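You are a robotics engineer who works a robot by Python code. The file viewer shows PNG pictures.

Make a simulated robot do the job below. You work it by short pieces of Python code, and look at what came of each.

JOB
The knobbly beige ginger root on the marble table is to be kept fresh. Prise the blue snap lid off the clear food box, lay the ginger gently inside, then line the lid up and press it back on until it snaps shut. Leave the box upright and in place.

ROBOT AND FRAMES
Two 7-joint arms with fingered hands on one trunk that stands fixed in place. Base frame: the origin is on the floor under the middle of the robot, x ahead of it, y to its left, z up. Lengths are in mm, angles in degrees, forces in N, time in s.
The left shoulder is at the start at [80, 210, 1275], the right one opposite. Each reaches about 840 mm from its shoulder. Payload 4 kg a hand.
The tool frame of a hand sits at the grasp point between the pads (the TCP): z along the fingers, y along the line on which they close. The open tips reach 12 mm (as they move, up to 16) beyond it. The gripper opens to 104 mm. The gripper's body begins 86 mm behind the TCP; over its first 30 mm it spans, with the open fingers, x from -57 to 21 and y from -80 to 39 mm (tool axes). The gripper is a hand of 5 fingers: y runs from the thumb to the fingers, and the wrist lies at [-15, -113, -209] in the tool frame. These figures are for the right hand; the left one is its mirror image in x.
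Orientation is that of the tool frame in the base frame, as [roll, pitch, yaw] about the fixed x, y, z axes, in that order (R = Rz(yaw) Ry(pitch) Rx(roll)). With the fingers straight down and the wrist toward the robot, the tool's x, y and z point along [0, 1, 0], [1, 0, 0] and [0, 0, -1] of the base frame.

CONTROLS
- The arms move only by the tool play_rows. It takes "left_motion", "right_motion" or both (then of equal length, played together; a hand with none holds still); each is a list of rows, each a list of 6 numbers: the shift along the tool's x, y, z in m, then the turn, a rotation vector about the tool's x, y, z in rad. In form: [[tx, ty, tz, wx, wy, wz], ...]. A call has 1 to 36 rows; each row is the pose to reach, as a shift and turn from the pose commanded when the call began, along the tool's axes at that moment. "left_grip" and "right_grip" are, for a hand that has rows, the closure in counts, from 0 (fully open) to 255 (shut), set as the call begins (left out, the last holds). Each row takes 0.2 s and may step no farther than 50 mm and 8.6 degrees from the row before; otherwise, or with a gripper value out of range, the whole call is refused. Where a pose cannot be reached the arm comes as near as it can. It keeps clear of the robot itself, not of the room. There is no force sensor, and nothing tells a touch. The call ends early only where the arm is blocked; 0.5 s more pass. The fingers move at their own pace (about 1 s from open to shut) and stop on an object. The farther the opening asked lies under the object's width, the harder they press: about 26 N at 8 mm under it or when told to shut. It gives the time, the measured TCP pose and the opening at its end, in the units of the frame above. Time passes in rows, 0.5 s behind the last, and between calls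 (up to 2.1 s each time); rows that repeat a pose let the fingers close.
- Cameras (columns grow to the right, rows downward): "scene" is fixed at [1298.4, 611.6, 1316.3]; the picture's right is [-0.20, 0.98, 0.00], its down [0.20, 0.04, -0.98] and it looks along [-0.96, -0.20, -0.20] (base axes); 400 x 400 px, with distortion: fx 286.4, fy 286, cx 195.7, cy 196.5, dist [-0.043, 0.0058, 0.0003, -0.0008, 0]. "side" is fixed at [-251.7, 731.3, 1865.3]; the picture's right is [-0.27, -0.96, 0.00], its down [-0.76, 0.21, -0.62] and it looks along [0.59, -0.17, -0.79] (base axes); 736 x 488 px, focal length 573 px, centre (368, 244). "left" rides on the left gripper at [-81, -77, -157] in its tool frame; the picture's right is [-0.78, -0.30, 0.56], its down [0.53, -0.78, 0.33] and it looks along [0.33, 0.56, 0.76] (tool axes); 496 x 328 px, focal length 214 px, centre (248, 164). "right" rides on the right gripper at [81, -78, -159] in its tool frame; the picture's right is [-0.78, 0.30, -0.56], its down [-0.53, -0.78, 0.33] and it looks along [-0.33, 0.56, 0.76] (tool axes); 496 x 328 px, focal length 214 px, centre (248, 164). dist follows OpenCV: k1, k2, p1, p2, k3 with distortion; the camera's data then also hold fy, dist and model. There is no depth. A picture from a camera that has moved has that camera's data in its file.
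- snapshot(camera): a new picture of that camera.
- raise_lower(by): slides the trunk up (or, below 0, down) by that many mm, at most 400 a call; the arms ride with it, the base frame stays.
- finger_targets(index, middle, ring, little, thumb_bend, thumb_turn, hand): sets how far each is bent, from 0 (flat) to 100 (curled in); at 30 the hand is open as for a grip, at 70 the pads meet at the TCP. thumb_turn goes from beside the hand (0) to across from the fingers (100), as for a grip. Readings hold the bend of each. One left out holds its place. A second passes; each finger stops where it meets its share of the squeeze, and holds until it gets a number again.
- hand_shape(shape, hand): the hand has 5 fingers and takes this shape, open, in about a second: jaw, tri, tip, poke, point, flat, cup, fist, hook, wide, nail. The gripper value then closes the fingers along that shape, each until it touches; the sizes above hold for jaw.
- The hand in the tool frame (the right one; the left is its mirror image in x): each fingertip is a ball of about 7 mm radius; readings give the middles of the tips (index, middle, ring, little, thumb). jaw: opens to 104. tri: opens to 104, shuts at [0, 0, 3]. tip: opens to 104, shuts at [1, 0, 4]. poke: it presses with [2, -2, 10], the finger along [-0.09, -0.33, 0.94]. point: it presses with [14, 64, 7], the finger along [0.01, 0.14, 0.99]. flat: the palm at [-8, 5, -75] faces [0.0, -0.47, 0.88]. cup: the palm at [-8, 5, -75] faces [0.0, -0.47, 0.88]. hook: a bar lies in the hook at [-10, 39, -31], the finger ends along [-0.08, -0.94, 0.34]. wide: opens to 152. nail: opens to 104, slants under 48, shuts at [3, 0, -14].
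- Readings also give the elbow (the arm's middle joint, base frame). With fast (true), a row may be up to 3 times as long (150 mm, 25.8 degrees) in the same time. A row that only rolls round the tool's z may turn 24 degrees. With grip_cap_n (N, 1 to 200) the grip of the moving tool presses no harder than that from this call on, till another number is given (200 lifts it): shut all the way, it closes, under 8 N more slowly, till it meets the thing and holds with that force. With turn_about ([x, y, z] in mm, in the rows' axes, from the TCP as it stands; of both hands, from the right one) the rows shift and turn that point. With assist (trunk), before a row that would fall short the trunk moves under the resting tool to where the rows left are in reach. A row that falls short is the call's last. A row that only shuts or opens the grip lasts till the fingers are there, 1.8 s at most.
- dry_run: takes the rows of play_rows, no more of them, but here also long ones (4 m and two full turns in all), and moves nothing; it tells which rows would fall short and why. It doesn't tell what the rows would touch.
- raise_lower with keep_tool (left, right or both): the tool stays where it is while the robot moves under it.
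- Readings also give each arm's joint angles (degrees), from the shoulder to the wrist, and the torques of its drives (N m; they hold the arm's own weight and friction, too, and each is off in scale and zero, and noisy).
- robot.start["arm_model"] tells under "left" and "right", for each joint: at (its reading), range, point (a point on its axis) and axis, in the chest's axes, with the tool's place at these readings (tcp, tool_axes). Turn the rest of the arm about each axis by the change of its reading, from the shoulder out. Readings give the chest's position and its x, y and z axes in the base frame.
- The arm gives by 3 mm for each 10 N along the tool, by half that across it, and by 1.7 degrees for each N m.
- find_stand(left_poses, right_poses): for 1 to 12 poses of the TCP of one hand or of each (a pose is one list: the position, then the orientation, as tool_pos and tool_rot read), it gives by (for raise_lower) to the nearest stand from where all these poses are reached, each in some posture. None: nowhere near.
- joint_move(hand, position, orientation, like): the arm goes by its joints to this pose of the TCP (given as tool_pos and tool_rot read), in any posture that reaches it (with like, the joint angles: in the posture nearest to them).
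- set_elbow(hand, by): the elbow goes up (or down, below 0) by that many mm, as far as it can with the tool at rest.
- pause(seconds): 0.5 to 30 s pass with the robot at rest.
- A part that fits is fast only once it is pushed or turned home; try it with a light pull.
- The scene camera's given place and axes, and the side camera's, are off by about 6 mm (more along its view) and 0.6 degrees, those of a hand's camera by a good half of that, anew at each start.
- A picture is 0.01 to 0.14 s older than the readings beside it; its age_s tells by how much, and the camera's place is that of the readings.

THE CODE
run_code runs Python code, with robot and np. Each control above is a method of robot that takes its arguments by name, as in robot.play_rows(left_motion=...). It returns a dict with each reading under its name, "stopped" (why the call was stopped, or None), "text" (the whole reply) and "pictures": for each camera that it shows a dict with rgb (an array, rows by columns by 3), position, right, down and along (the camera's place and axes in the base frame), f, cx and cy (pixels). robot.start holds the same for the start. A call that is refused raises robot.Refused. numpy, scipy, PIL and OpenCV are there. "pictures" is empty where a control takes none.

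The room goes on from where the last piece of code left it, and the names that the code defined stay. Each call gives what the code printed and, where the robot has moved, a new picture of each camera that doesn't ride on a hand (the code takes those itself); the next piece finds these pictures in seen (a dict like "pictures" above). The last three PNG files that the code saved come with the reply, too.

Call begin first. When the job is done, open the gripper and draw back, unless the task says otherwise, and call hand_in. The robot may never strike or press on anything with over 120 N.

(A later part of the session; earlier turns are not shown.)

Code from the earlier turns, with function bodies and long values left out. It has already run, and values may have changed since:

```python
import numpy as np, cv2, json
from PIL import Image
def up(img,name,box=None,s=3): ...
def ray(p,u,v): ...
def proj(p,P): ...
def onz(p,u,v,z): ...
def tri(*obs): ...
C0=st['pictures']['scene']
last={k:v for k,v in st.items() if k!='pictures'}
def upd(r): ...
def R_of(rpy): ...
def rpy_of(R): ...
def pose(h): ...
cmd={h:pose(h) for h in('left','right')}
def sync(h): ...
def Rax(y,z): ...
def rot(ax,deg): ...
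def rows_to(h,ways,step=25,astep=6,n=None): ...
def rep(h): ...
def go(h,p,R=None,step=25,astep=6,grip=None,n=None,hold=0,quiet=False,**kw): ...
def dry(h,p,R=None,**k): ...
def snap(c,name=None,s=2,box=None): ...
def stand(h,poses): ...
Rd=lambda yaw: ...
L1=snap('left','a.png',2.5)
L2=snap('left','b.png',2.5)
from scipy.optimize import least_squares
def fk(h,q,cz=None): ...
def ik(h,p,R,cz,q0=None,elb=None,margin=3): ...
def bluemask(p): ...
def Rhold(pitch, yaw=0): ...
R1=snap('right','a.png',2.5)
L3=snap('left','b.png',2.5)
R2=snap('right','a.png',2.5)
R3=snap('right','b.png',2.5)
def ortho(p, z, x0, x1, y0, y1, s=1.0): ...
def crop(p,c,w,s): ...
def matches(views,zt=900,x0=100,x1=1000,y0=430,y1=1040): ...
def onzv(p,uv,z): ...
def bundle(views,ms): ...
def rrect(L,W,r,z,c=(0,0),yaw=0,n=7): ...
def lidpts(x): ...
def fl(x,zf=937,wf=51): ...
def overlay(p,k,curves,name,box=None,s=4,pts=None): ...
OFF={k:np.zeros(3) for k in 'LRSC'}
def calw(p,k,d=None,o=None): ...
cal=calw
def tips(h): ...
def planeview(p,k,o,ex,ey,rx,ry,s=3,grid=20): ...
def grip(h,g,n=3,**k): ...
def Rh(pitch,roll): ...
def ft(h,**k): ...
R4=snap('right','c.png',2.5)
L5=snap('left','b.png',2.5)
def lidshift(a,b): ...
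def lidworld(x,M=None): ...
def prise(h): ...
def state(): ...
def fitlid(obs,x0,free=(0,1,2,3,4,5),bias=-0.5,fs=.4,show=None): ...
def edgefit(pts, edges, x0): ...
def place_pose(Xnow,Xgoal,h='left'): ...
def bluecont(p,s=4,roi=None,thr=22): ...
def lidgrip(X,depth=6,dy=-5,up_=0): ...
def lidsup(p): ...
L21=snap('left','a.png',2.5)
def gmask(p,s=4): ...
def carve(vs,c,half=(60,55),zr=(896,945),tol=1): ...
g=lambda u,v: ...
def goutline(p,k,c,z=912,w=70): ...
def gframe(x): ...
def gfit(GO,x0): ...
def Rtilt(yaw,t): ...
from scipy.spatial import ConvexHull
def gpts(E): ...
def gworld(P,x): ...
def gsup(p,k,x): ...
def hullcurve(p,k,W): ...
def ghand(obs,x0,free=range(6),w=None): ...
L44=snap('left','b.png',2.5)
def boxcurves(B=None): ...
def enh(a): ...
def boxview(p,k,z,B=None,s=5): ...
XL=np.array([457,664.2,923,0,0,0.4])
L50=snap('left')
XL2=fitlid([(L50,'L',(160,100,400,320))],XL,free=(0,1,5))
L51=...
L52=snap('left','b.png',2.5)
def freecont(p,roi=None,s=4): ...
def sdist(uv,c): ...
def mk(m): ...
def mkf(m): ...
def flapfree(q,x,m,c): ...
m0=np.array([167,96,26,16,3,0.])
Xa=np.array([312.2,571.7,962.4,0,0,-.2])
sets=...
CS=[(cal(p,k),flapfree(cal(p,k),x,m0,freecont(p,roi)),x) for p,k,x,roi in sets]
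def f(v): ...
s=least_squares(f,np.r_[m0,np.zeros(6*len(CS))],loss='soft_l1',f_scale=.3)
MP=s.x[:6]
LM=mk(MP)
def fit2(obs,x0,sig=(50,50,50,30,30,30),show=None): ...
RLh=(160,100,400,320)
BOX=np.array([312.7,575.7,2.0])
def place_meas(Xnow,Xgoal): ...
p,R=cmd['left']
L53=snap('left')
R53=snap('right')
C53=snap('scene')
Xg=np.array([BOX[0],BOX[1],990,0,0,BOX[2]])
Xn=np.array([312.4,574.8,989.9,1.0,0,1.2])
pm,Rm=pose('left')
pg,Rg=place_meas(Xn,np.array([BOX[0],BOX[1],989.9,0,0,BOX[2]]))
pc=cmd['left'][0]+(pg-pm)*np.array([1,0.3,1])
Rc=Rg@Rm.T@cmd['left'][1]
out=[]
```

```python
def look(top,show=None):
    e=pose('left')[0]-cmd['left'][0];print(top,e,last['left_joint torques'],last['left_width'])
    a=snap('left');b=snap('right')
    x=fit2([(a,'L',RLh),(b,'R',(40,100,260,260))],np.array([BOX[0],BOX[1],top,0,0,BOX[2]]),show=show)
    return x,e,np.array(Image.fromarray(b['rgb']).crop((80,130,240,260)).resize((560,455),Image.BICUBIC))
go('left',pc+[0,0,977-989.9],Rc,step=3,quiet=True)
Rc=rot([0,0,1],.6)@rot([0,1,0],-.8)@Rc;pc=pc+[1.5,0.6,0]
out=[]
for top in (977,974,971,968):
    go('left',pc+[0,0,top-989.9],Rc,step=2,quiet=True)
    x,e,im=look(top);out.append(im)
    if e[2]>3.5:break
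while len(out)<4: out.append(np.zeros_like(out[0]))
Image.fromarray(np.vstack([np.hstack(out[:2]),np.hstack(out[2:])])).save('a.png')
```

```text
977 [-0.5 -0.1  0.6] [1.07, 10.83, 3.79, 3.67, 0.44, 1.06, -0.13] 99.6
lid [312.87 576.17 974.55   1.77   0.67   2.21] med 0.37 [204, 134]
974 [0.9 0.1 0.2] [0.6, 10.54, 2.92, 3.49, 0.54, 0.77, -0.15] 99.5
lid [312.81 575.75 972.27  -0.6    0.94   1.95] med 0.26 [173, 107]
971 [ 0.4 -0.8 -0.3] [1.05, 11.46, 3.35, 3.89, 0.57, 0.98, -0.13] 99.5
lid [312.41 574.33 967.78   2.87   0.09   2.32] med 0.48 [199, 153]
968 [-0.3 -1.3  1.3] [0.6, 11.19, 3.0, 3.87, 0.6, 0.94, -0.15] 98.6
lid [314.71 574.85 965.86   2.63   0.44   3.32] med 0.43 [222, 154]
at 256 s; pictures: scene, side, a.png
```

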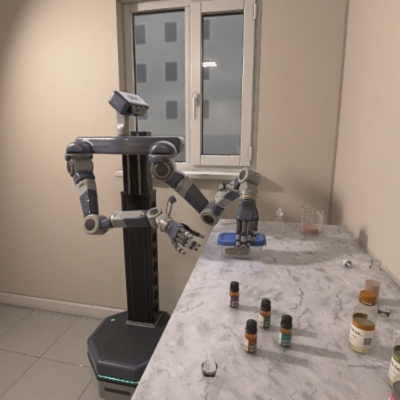

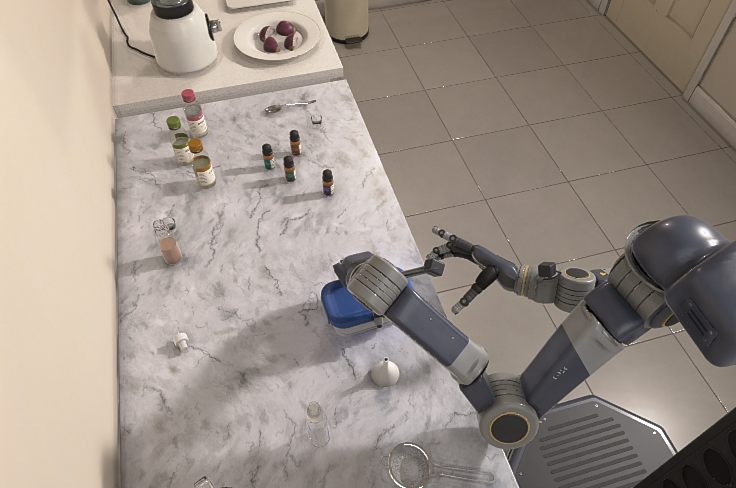

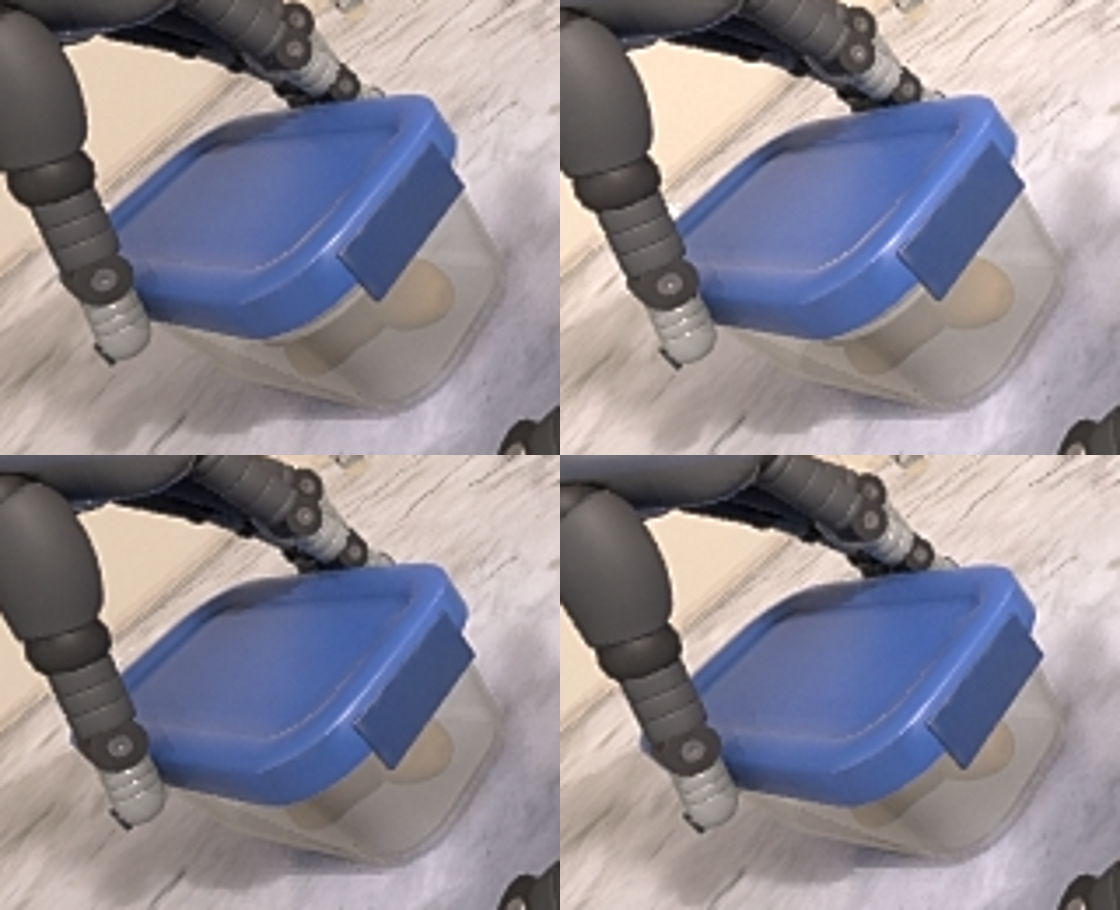

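```python
out=[]
pc=pc+[-0.3,1.8,0]
for top in (969,967,965):
    go('left',pc+[0,0,top-989.9],Rc,n=2,quiet=True)
    x,e,im=look(top);out.append(im)
    if e[2]>3.5:break
while len(out)<4: out.append(np.zeros_like(out[0]))
Image.fromarray(np.vstack([np.hstack(out[:2]),np.hstack(out[2:])])).save('a.png')
up(snap('scene')['rgb'],'c.png',(205,220,275,265),14)
```

```text
969 [ 0.4 -0.6  0.5] [0.8, 11.16, 3.46, 4.15, 0.5, 0.94, -0.16] 100.2
lid [314.82 577.33 965.34   2.99  -0.13   3.37] med 0.42 [244, 155]
967 [ 0.5 -0.5  0.6] [0.34, 10.76, 3.03, 3.73, 0.59, 0.92, -0.17] 100.2
lid [314.9  576.42 965.31   1.45   0.27   3.06] med 0.38 [231, 116]
965 [ 0.8 -0.9  0.7] [1.41, 10.48, 2.66, 4.07, 0.4, 0.45, -0.21] 98.9
lid [315.22 576.38 963.37   0.17   0.69   2.45] med 0.31 [215, 102]
at 258 s; pictures: scene, side, a.png, c.png
```

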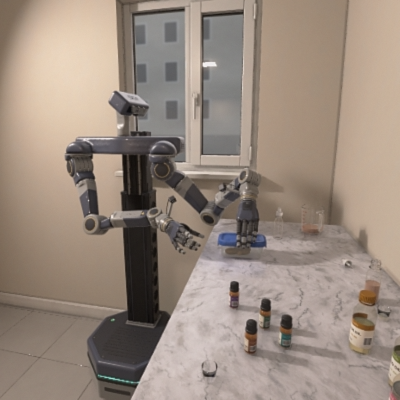

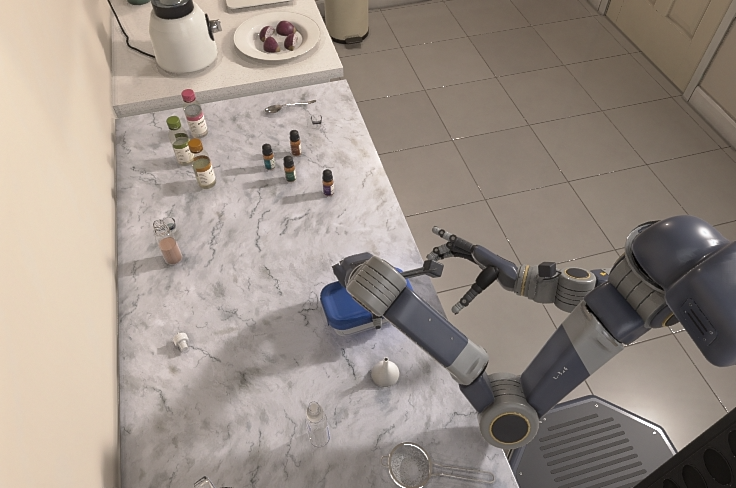

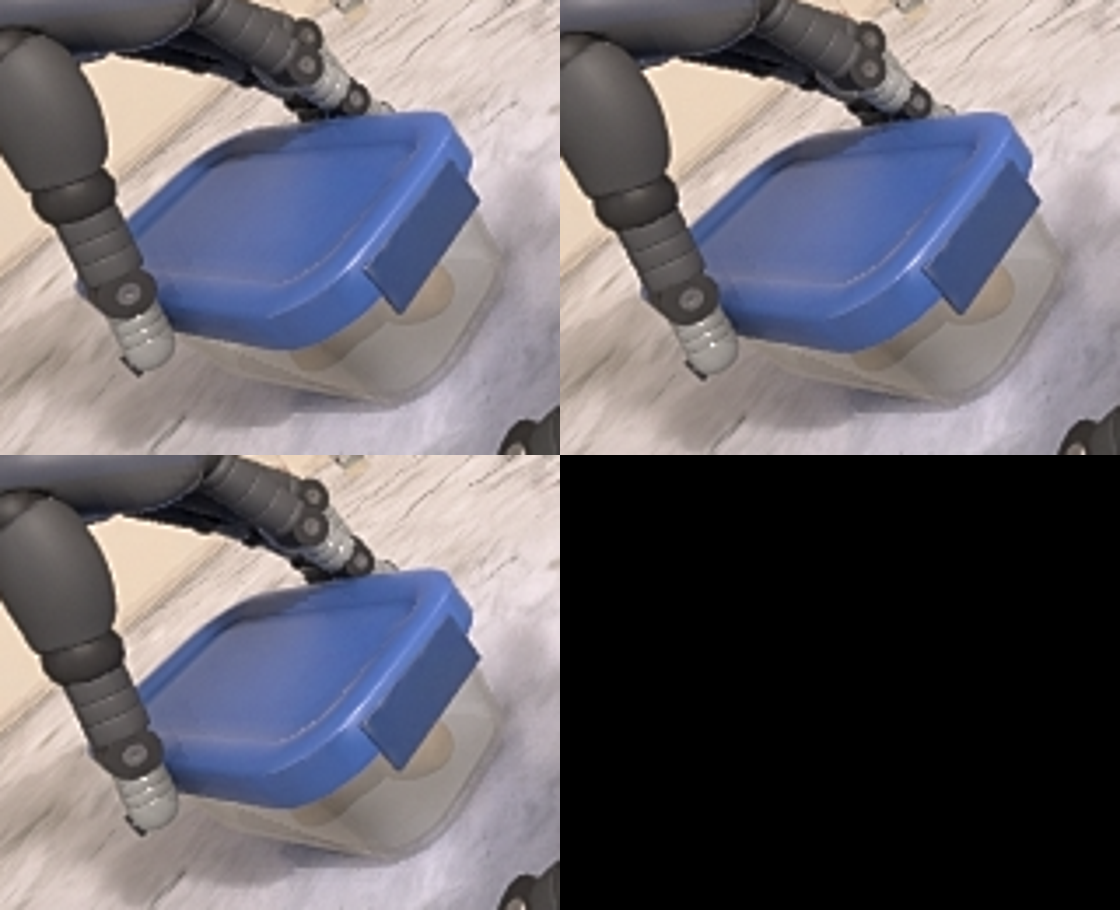

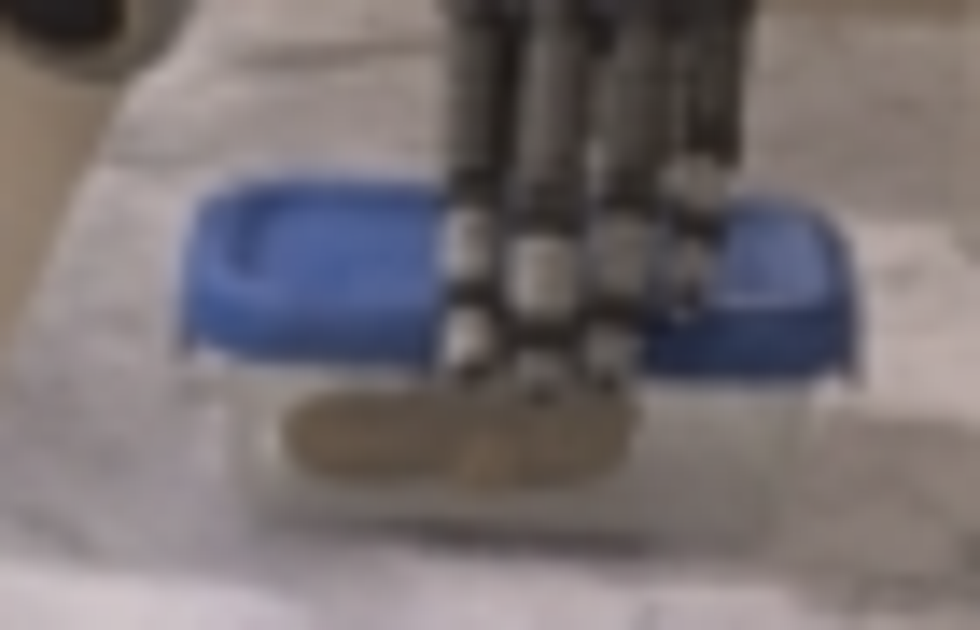

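```python
go('left',pc+[0,0,963-989.9],Rc,n=2,quiet=True);look(963)
go('left',pc+[0,0,964.5-989.9],Rc,n=1,quiet=True)
grip('left',45,n=5,quiet=True)
p,R=cmd['left'];go('left',p+[0,0,50],R,step=12,quiet=True)
go('left',[358,620,1100],Rd(0),step=20)
L60=snap('left');R60=snap('right');C60=snap('scene');S60=snap('side')
Xs=np.array([313,576,963,0,0,2.])
print('closed at the start:');fit2([(L5,'L',(260,140,480,320)),(R4,'R',(60,100,260,280))],Xa);fit2([(L3,'L',(260,140,480,320)),(R3,'R',(60,100,280,280))],Xa)
print('now:');X60=fit2([(L60,'L',(260,140,480,320)),(R60,'R',(60,100,260,280))],Xs,show='a.png')
Image.fromarray(np.hstack([crop(C0,(241,243),32,12),crop(C60,(242,243),32,12)])).save('b.png')
```

```text
963 [0.7 0.6 3.2] [0.85, 9.86, 2.78, 2.57, 0.03, 0.51, -0.3] 99.0
lid [314.04 577.33 962.61  -0.35   0.84   2.42] med 0.35 [221, 103]
[24.0, 24.0, 23.0, 18.0, 0.0, 100.0] [[-5.6, 70.1, -3.5], [10.8, 69.2, -2.0], [27.3, 69.9, -5.8], [42.4, 67.5, -26.9], [-0.3, -69.9, -4.1]]
left pos [ 360.   620.4 1099.5] rot [180.    0.   89.8] err [ 2.   0.4 -0.5] 0.2 w 125.8 q [86.4, 75.5, -30.9, 69.6, 69.4, -104.0, -31.9] elb [86.4, 495.5, 1093.2]
closed at the start:
lid [312.07 571.33 963.09  -0.49   0.01   0.03] med 0.17 [280, 222]
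lid [311.66 571.29 963.39  -0.47   0.81  -0.06] med 0.24 [310, 181]
now:
lid [312.64 577.34 962.73  -0.55   0.89   3.42] med 0.16 [288, 173]
at 265 s; pictures: scene, side, a.png, b.png
```

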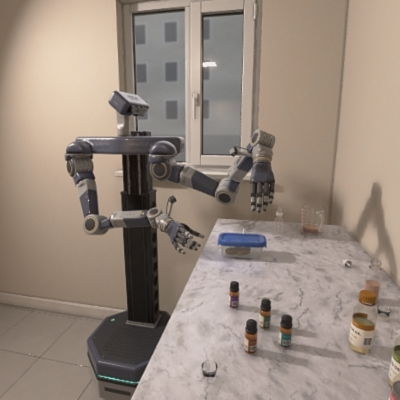

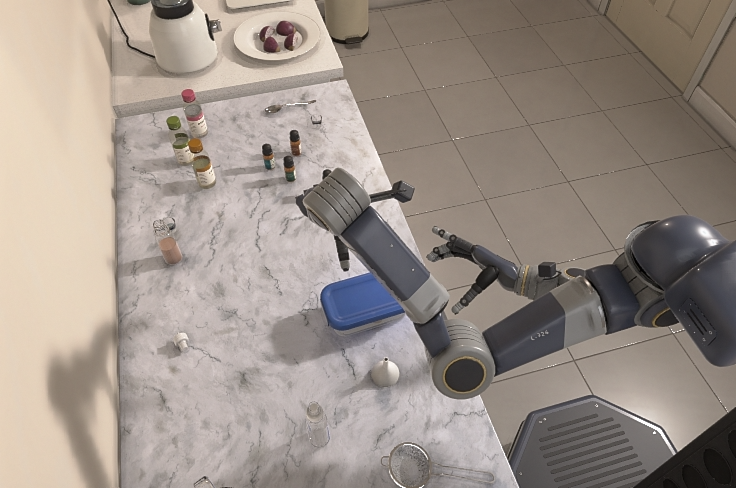

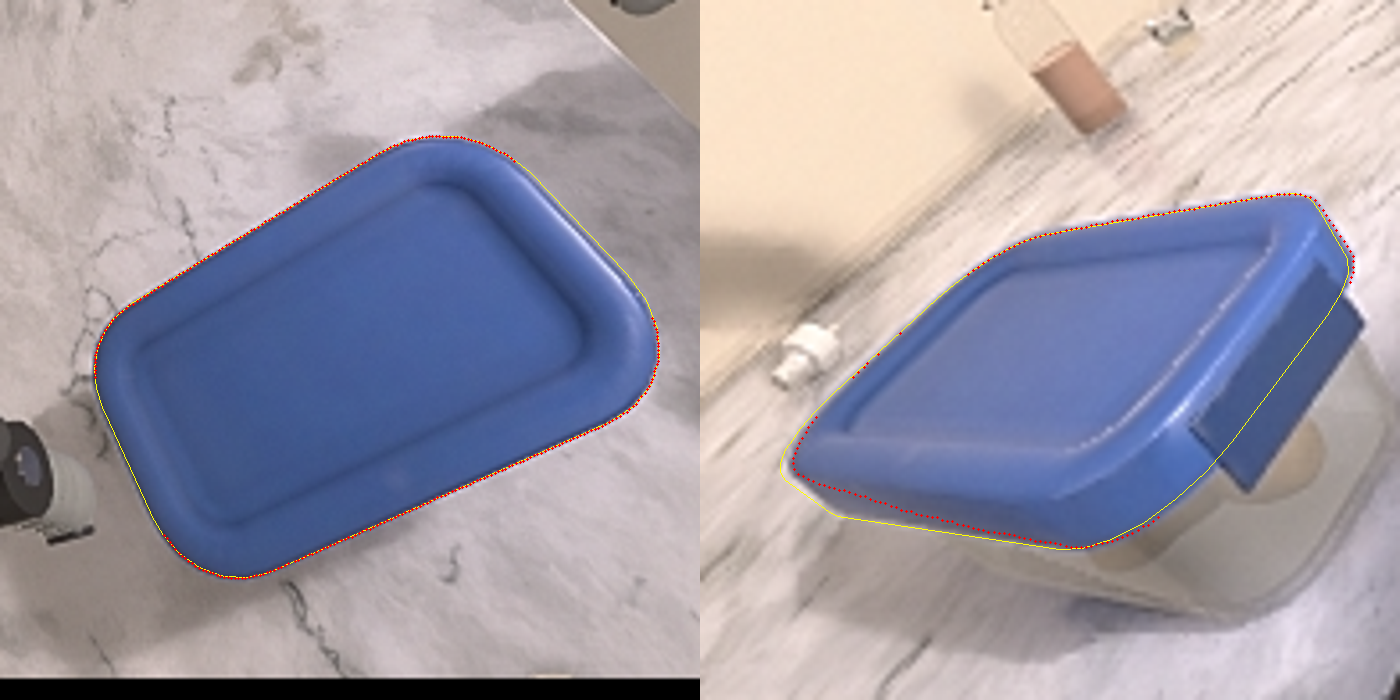

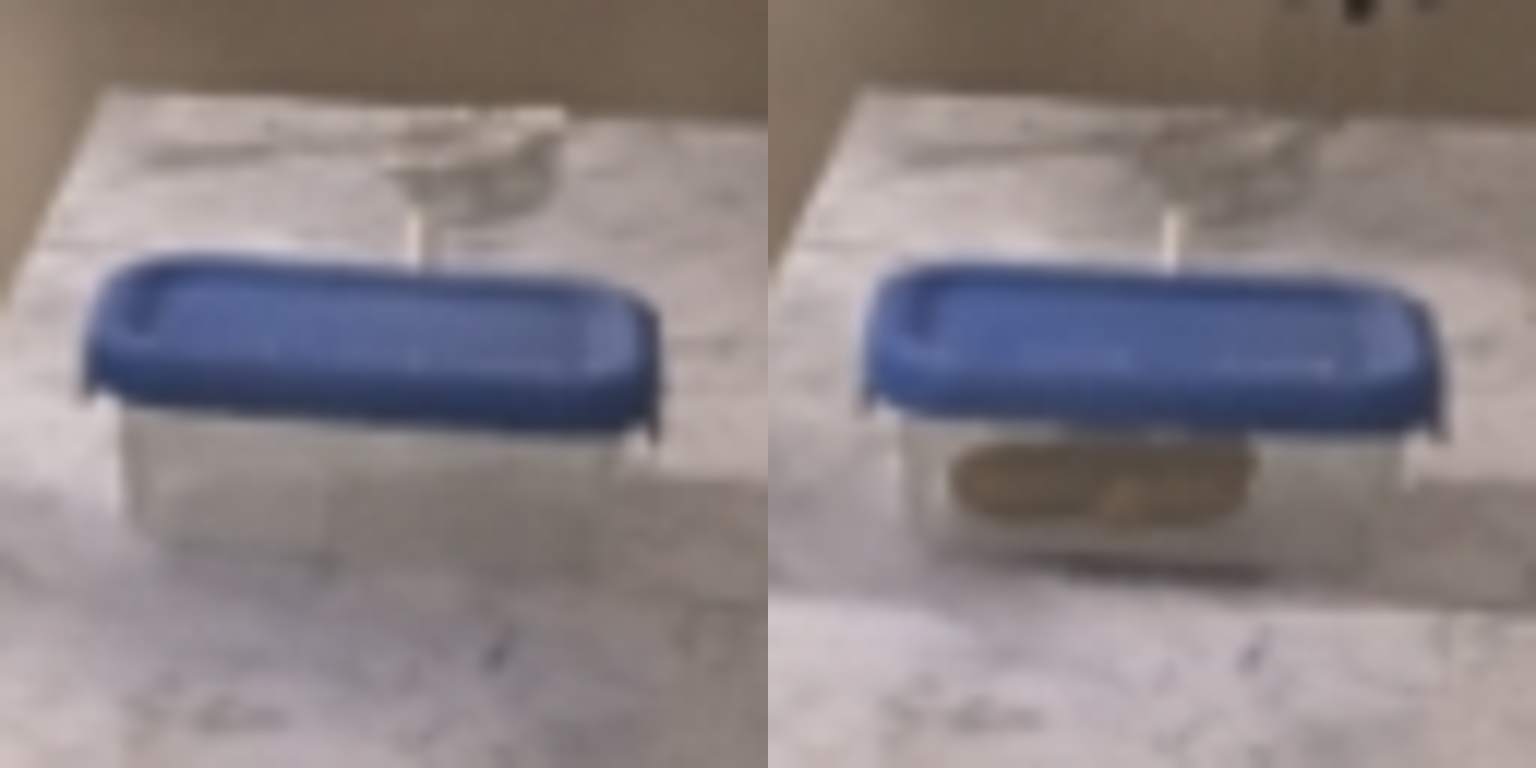

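```python
r=upd(robot.hand_shape(shape='jaw',hand='left'));grip('left',97,n=4,grip_cap_n=200)
XP=np.array([312.8,577,963,0,0,3.0]);RP=Rd(XP[5])
def press(dy,target):
    c=XP[:3]+R_of(XP[3:])@[0,dy-4,0]-OFF['L']
    go('left',[c[0],c[1],995],RP,step=18,quiet=True);go('left',[c[0],c[1],978],RP,step=5,quiet=True)
    for z in np.arange(975,955,-3.):
        r=go('left',[c[0],c[1],z],RP,n=1,quiet=True);e=pose('left')[0]-cmd['left'][0]
        print(z,'z',pose('left')[0][2],e,last['left_joint torques'][1],last['left_fingertips'][1],last['left_fingertips'][4],'elb',last['left_elbow'][2])
        if r['stopped'] or e[2]>target:break
    go('left',cmd['left'][0],RP,n=3,quiet=True);print(' held',pose('left')[0]-cmd['left'][0])
    im=snap('right')
    go('left',[c[0],c[1],995],RP,step=6,quiet=True)
    return im
im=press(0,10.5)
up(im['rgb'],'a.png',(40,60,300,290),4)
```

```text
left pos [ 360.   620.4 1099.1] rot [180.    0.   89.9] err [ 2.   0.4 -0.9] 0.1 w 63.8 q [86.5, 75.5, -30.9, 69.6, 69.4, -104.0, -31.9] elb [88.7, 496.4, 1094.4]
[45.0, 45.0, 45.0, 45.0, 45.0, 99.0] [[-6.9, 39.5, 3.9], [11.0, 39.3, 4.0], [27.4, 40.2, 0.2], [41.1, 40.7, -11.6], [-0.2, -39.7, 3.4]]
975.0 z 978.4 [ 1.4 -1.   3.4] 7.85 [11.0, 38.9, 2.5] [-0.2, -39.7, 3.4] elb 987.8
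972.0 z 978.3 [ 1.3 -0.9  6.3] 6.33 [11.0, 38.9, 2.5] [-0.2, -39.7, 3.4] elb 987.8
969.0 z 978.3 [ 1.5 -1.   9.3] 5.26 [11.4, 39.4, 3.7] [-0.2, -39.7, 3.4] elb 981.8
966.0 z 978.4 [ 1.6 -0.8 12.4] 3.24 [11.4, 39.4, 3.7] [-0.2, -39.7, 3.4] elb 986.9
 held [ 1.5 -1.  12.4]
at 275 s; pictures: scene, side, a.png
```

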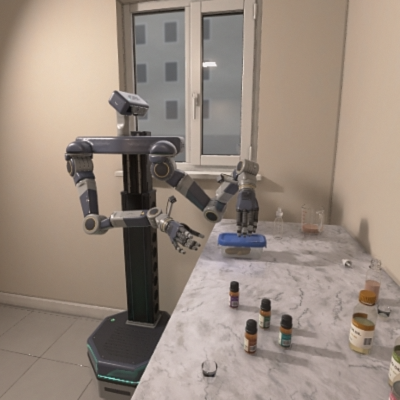

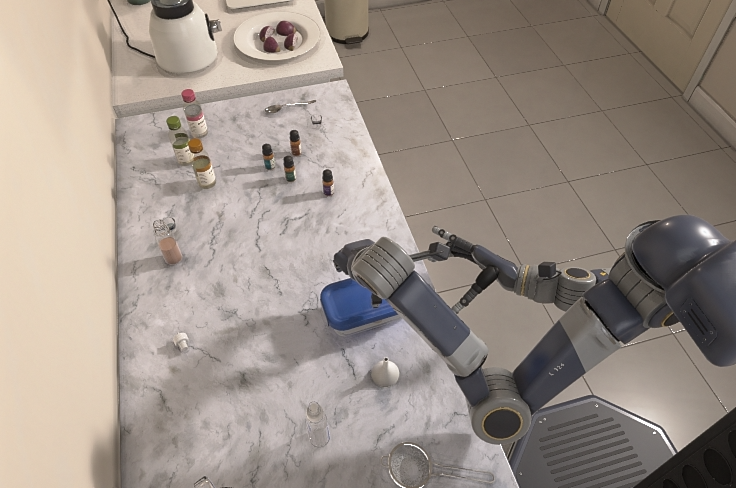

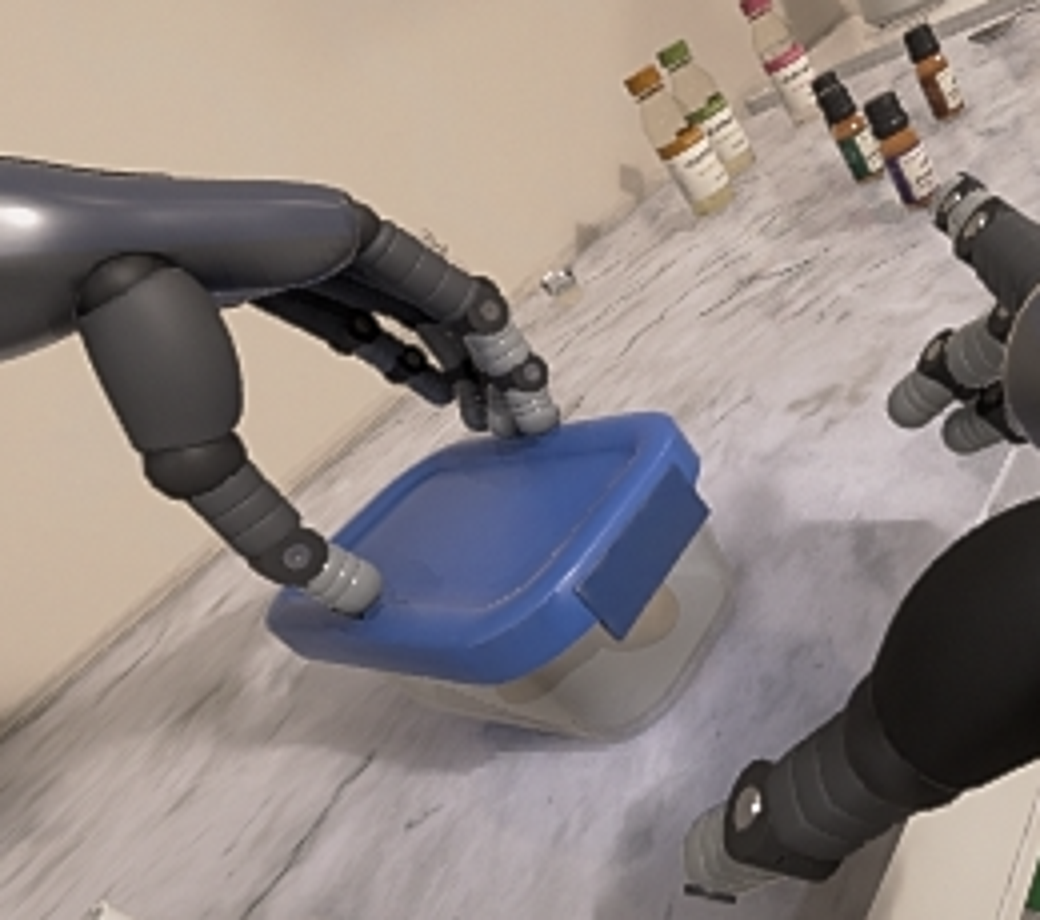

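```python
a=press(42,10.5);b=press(-38,10.5);c=press(0,15)
Image.fromarray(np.hstack([np.array(Image.fromarray(x['rgb']).crop((60,90,280,280)).resize((550,475),Image.BICUBIC)) for x in(a,b,c)])).save('a.png')
```

```text
975.0 z 979.3 [ 0.7 -0.6  4.3] 10.87 [11.5, 39.5, 4.2] [-0.2, -39.7, 3.4] elb 999.2
972.0 z 979.5 [ 0.6 -0.6  7.5] 8.11 [11.5, 39.5, 4.2] [-0.2, -39.7, 3.4] elb 1004.9
969.0 z 979.4 [ 1.  -1.  10.4] 5.07 [11.5, 39.5, 4.2] [-0.2, -39.7, 3.4] elb 1003.6
966.0 z 979.6 [ 1.2 -0.8 13.6] 3.79 [11.5, 39.5, 4.2] [-0.2, -39.7, 3.4] elb 1002.3
 held [ 1.3 -0.8 13.7]
975.0 z 979.7 [ 1.1 -1.   4.7] 6.92 [11.5, 39.5, 4.2] [-0.2, -39.7, 3.4] elb 968.5
972.0 z 978.8 [ 0.3 -0.6  6.8] 6.15 [10.9, 38.8, 2.8] [0.1, -40.0, 2.9] elb 971.4
969.0 z 978.7 [ 0.5 -0.8  9.7] 3.66 [11.5, 39.0, 3.9] [0.1, -40.0, 2.9] elb 972.4
966.0 z 978.7 [ 0.4 -0.6 12.7] 2.29 [11.5, 39.0, 3.9] [0.1, -40.0, 2.9] elb 969.1
 held [ 0.2 -0.6 12.9]
975.0 z 978.9 [ 0.9 -0.2  3.9] 9.23 [11.5, 39.0, 3.9] [-0.1, -40.2, 3.2] elb 985.6
972.0 z 978.9 [ 1.  -0.3  6.9] 7.08 [11.5, 39.0, 3.9] [-0.1, -40.2, 3.2] elb 981.8
969.0 z 978.8 [ 0.6 -0.6  9.8] 5.62 [11.5, 39.0, 3.9] [-0.1, -40.2, 3.2] elb 981.2
966.0 z 978.7 [ 0.8 -0.5 12.7] 3.83 [11.5, 39.0, 3.9] [-0.1, -40.2, 3.2] elb 983.7
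963.0 z 978.8 [ 0.4 -0.6 15.8] 1.66 [11.5, 39.0, 3.9] [-0.1, -40.2, 3.2] elb 983.0
 held [ 0.3 -0.9 14.3]
at 297 s; pictures: scene, side, a.png
```

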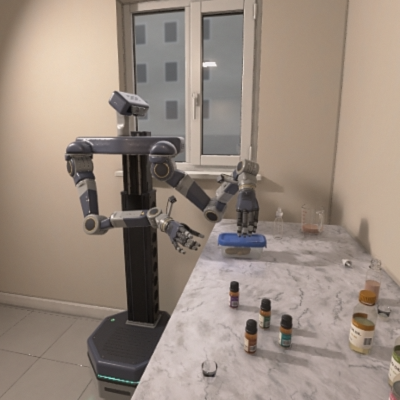

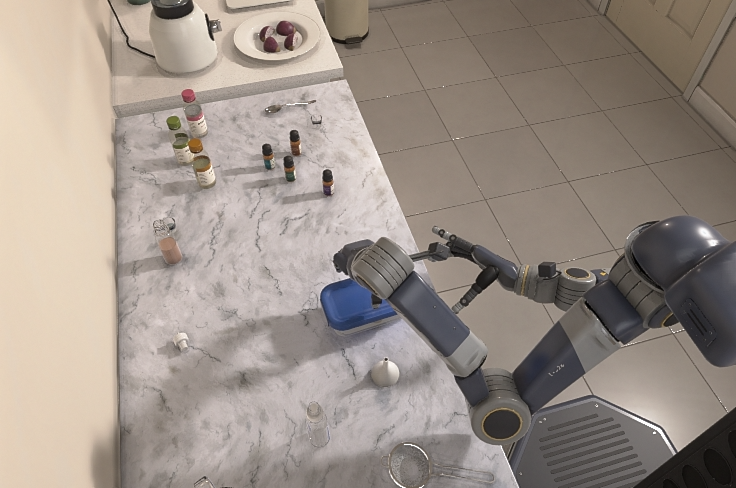

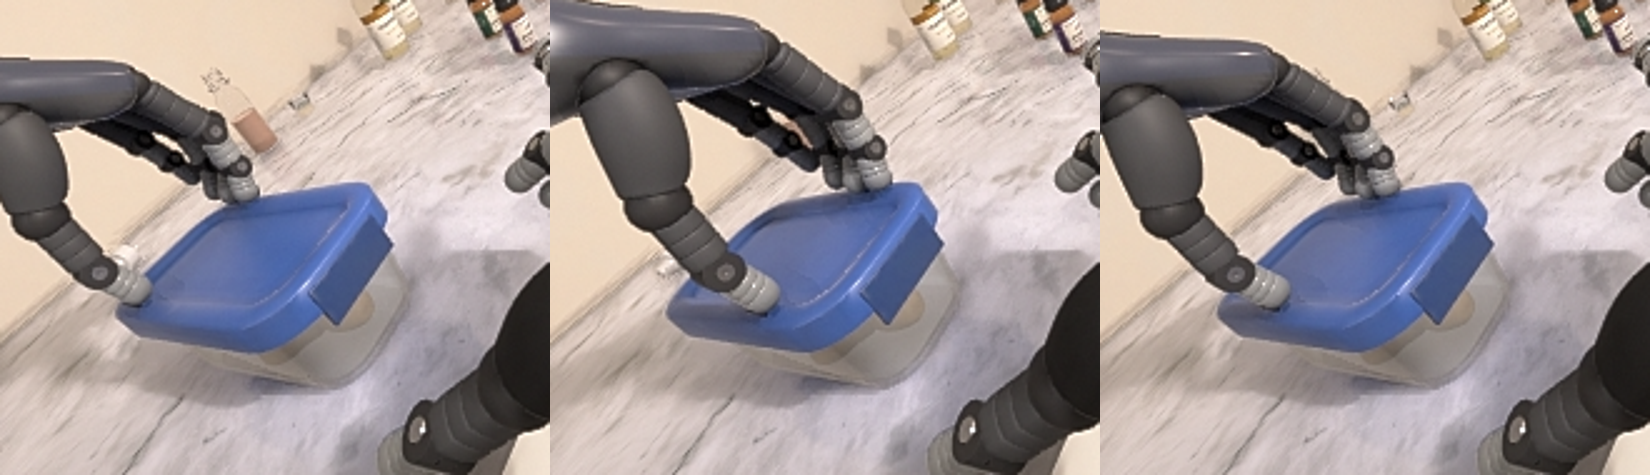

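```python
print(pose('left'),pose('right'))
R70=snap('right','r70.png',2)
C70=snap('scene','c70.png',2)
S70=snap('side','s70.png',1.5) if True else None
```

```text
(array([313.7, 576. , 995.9]), array([[-0.,  1., -0.],
       [ 1.,  0., -0.],
       [ 0., -0., -1.]])) (array([311.4, 424.6, 950.2]), array([[-0.2,  1. ,  0. ],
       [ 0.4,  0.1,  0.9],
       [ 0.9,  0.2, -0.4]]))
at 297 s; pictures: r70.png, c70.png, s70.png
```

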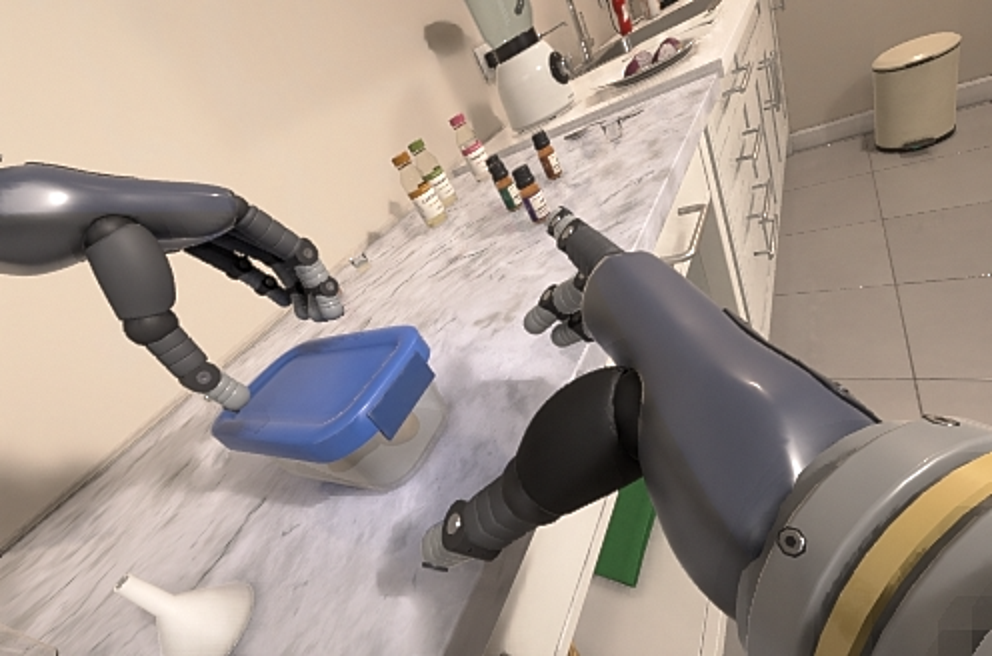

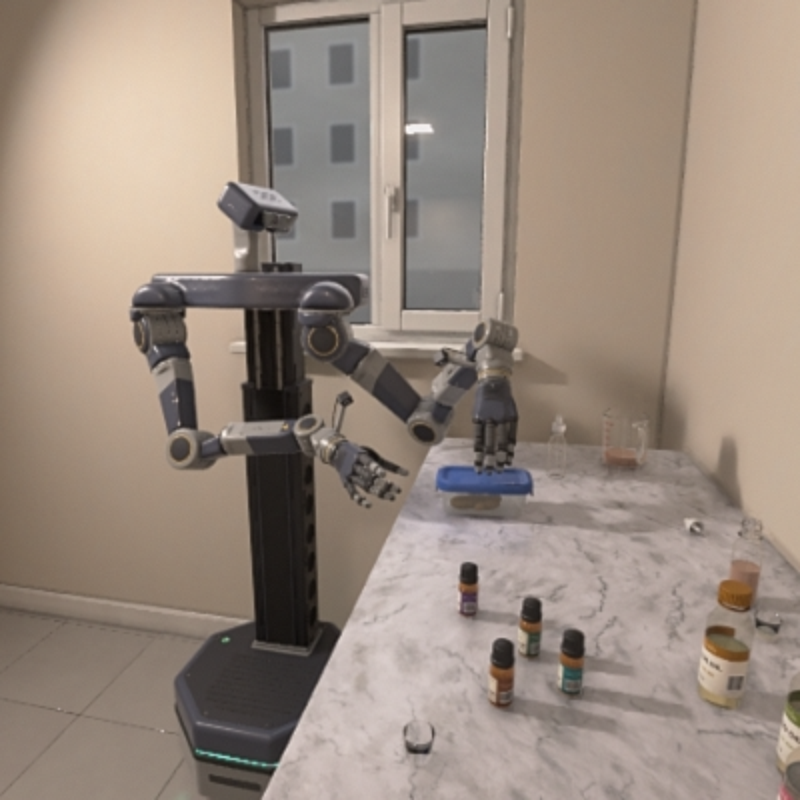

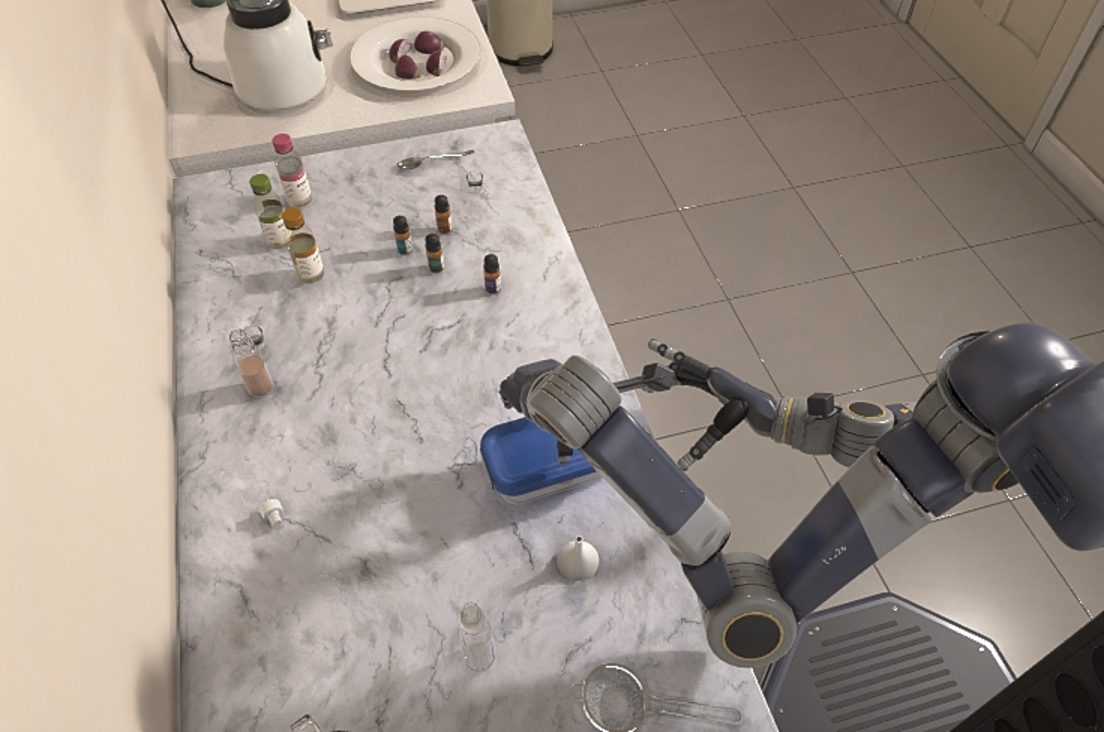

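```python
p,R=lidgrip(XP,depth=6.5,up_=50);print(p,OFF)
go('left',p,R,step=12)
upd(robot.hand_shape(shape='wide',hand='left'))
grip('left',45,n=5)
R71=snap('right','r71.png',2)
go('left',*lidgrip(XP,depth=6.5,up_=20),step=10)
print(tips('left'))
R72=snap('right','r72.png',2);L72=snap('left','l72.png',2)
```

```text
[ 312.9  573.3 1004.8] {'L': array([ 0.2, -1.3,  1.7]), 'R': array([ 0.1, -1.9,  0.6]), 'S': array([0., 0., 0.]), 'C': array([0., 0., 0.])}
left pos [ 314.4  572.7 1005.1] rot [-179.8   -0.1   92.7] err [ 1.5 -0.6  0.3] 0.4 w 66.8 q [97.0, 55.2, -35.5, 91.7, 64.9, -102.7, -29.7] elb [38.6, 443.7, 1001.5]
left pos [ 313.2  573.  1005.2] rot [-179.8    0.    92.7] err [ 0.3 -0.3  0.4] 0.4 w 125.6 q [97.0, 55.3, -35.5, 91.5, 64.9, -102.6, -29.8] elb [38.6, 443.7, 1001.5]
[25.0, 24.0, 23.0, 16.0, 0.0, 100.0] [[-6.4, 68.9, -4.0], [11.0, 69.6, -2.4], [27.8, 71.6, -6.4], [43.3, 67.1, -27.1], [0.7, -70.6, -4.0]]
left pos [314.4 572.5 975.3] rot [-179.8   -0.1   92.7] err [ 1.5 -0.8  0.5] 0.4 w 125.6 q [97.8, 50.8, -37.0, 91.8, 62.2, -100.0, -32.8] elb [37.9, 430.0, 985.5]
[[ 383.7  568.1  980.8]
 [ 383.6  585.5  979.2]
 [ 384.8  602.4  983.2]
 [ 379.7  617.6 1004. ]
 [ 244.1  568.6  981.3]]
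at 301 s; pictures: scene, side, r71.png, r72.png, l72.png
```

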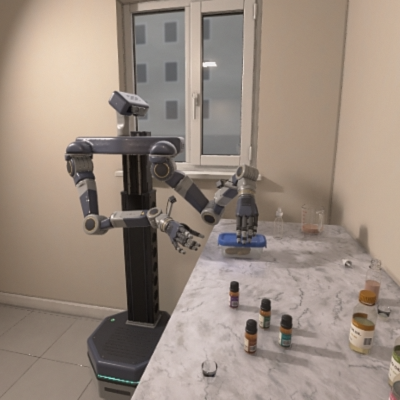

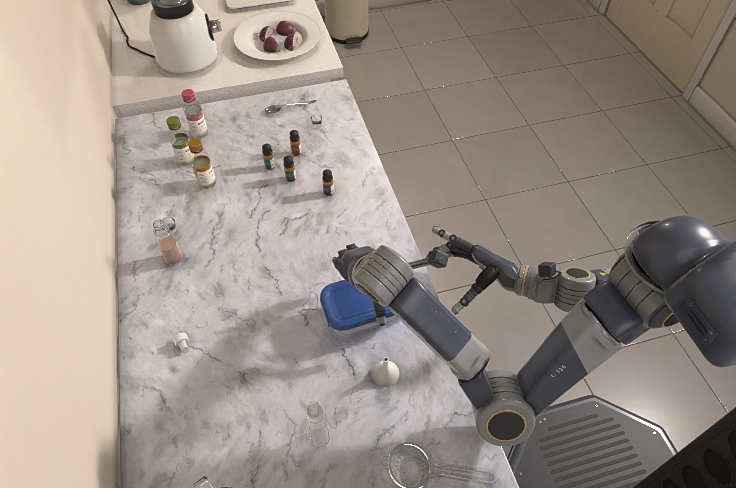

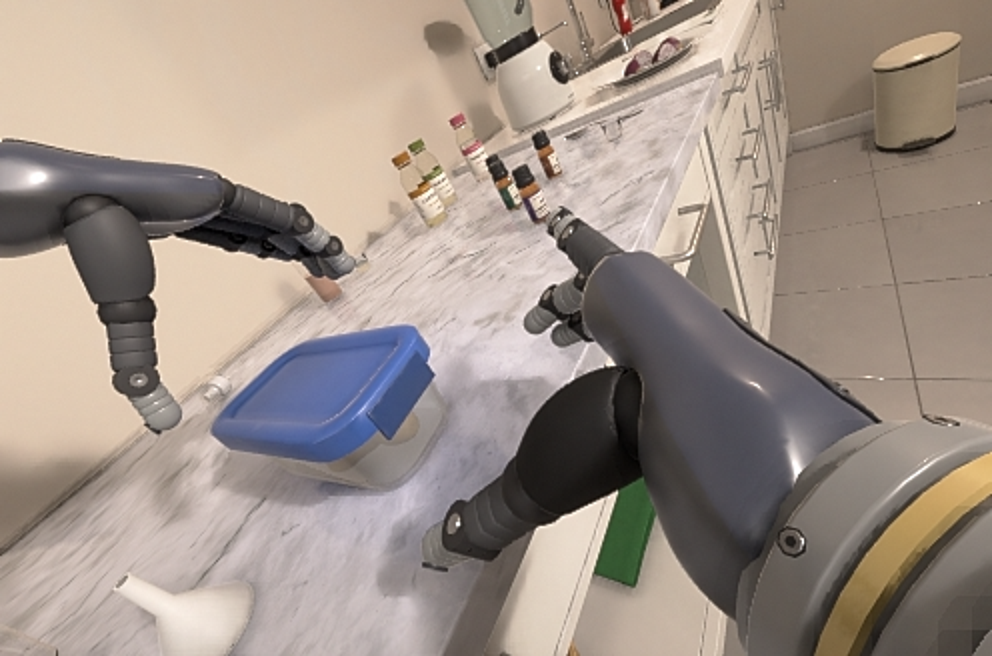

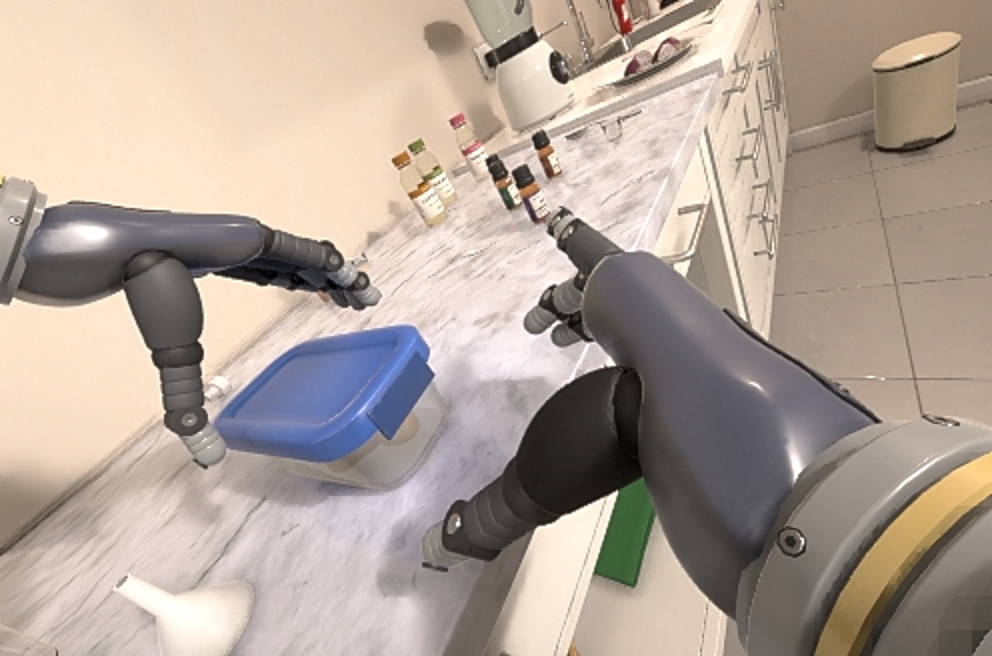

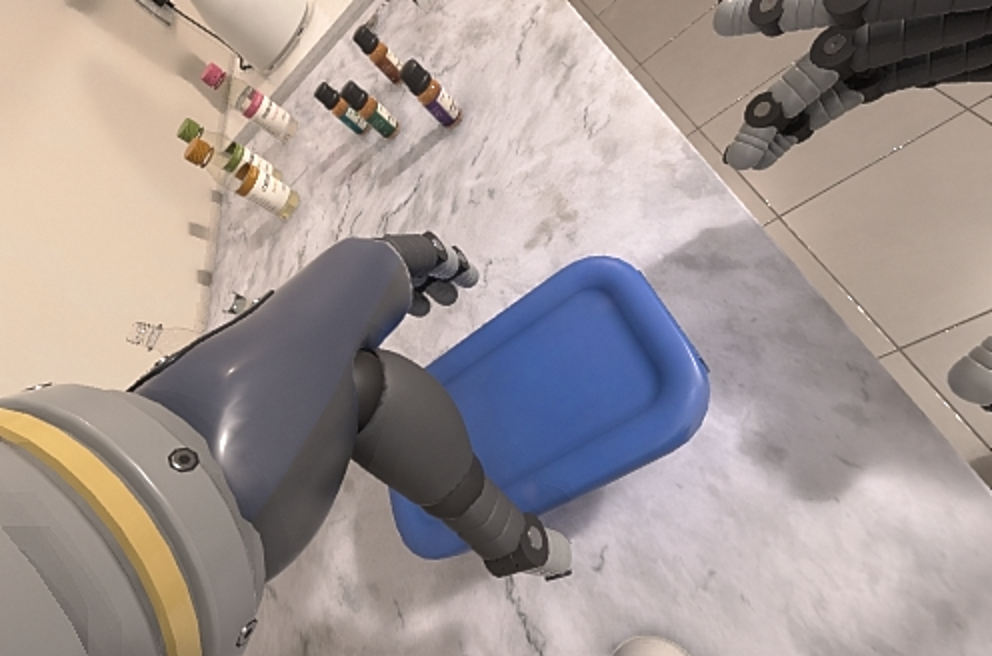

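```python
go('left',*lidgrip(XP,depth=6.5),step=7)
grip('left',255,n=9,grip_cap_n=7)
print(tips('left'))
R73=snap('right');C73=snap('scene');L73=snap('left')
p0=cmd['left'][0].copy()
go('left',p0+[0,0,5],n=4)
R74=snap('right');C74=snap('scene');L74=snap('left')
from PIL import Image
def side(ims,box,s,name):
    a=[np.array(Image.fromarray(i['rgb']).crop(box).resize(((box[2]-box[0])*s,(box[3]-box[1])*s),Image.BICUBIC)) for i in ims]
    Image.fromarray(np.hstack(a)).save(name)
side([R73,R74],(90,140,240,270),5,'rr.png')
side([C73,C74],(205,215,280,270),9,'cc.png')
```

```text
left pos [313.6 572.3 954.2] rot [-179.9    0.    92.7] err [ 0.7 -1.  -0.6] 0.3 w 125.6 q [98.5, 47.8, -37.9, 91.9, 60.4, -98.4, -34.8] elb [38.5, 417.9, 970.3]
left pos [313.4 572.3 955.6] rot [-179.7   -0.1   92.7] err [ 0.5 -1.   0.8] 0.4 w 97.6 q [98.4, 48.0, -38.0, 91.8, 60.4, -98.6, -34.7] elb [35.3, 416.4, 972.7]
[32.0, 35.0, 36.0, 37.0, 25.0, 97.0] [[-6.0, 56.7, 3.3], [11.5, 51.5, 4.1], [27.3, 51.8, 0.1], [43.2, 51.4, -15.4], [-0.6, -60.1, 1.8]]
[[370.5 567.7 953.7]
 [364.5 585.  953. ]
 [364.1 600.7 957. ]
 [363.  616.6 972.5]
 [253.6 567.6 955.9]]
left pos [313.2 574.6 958.9] rot [-179.8   -0.1   92.7] err [ 0.3  1.3 -0.9] 0.4 w 91.1 q [99.1, 48.8, -38.8, 91.8, 61.4, -98.2, -34.3] elb [34.4, 421.0, 976.6]
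at 306 s; pictures: scene, side, rr.png, cc.png
```

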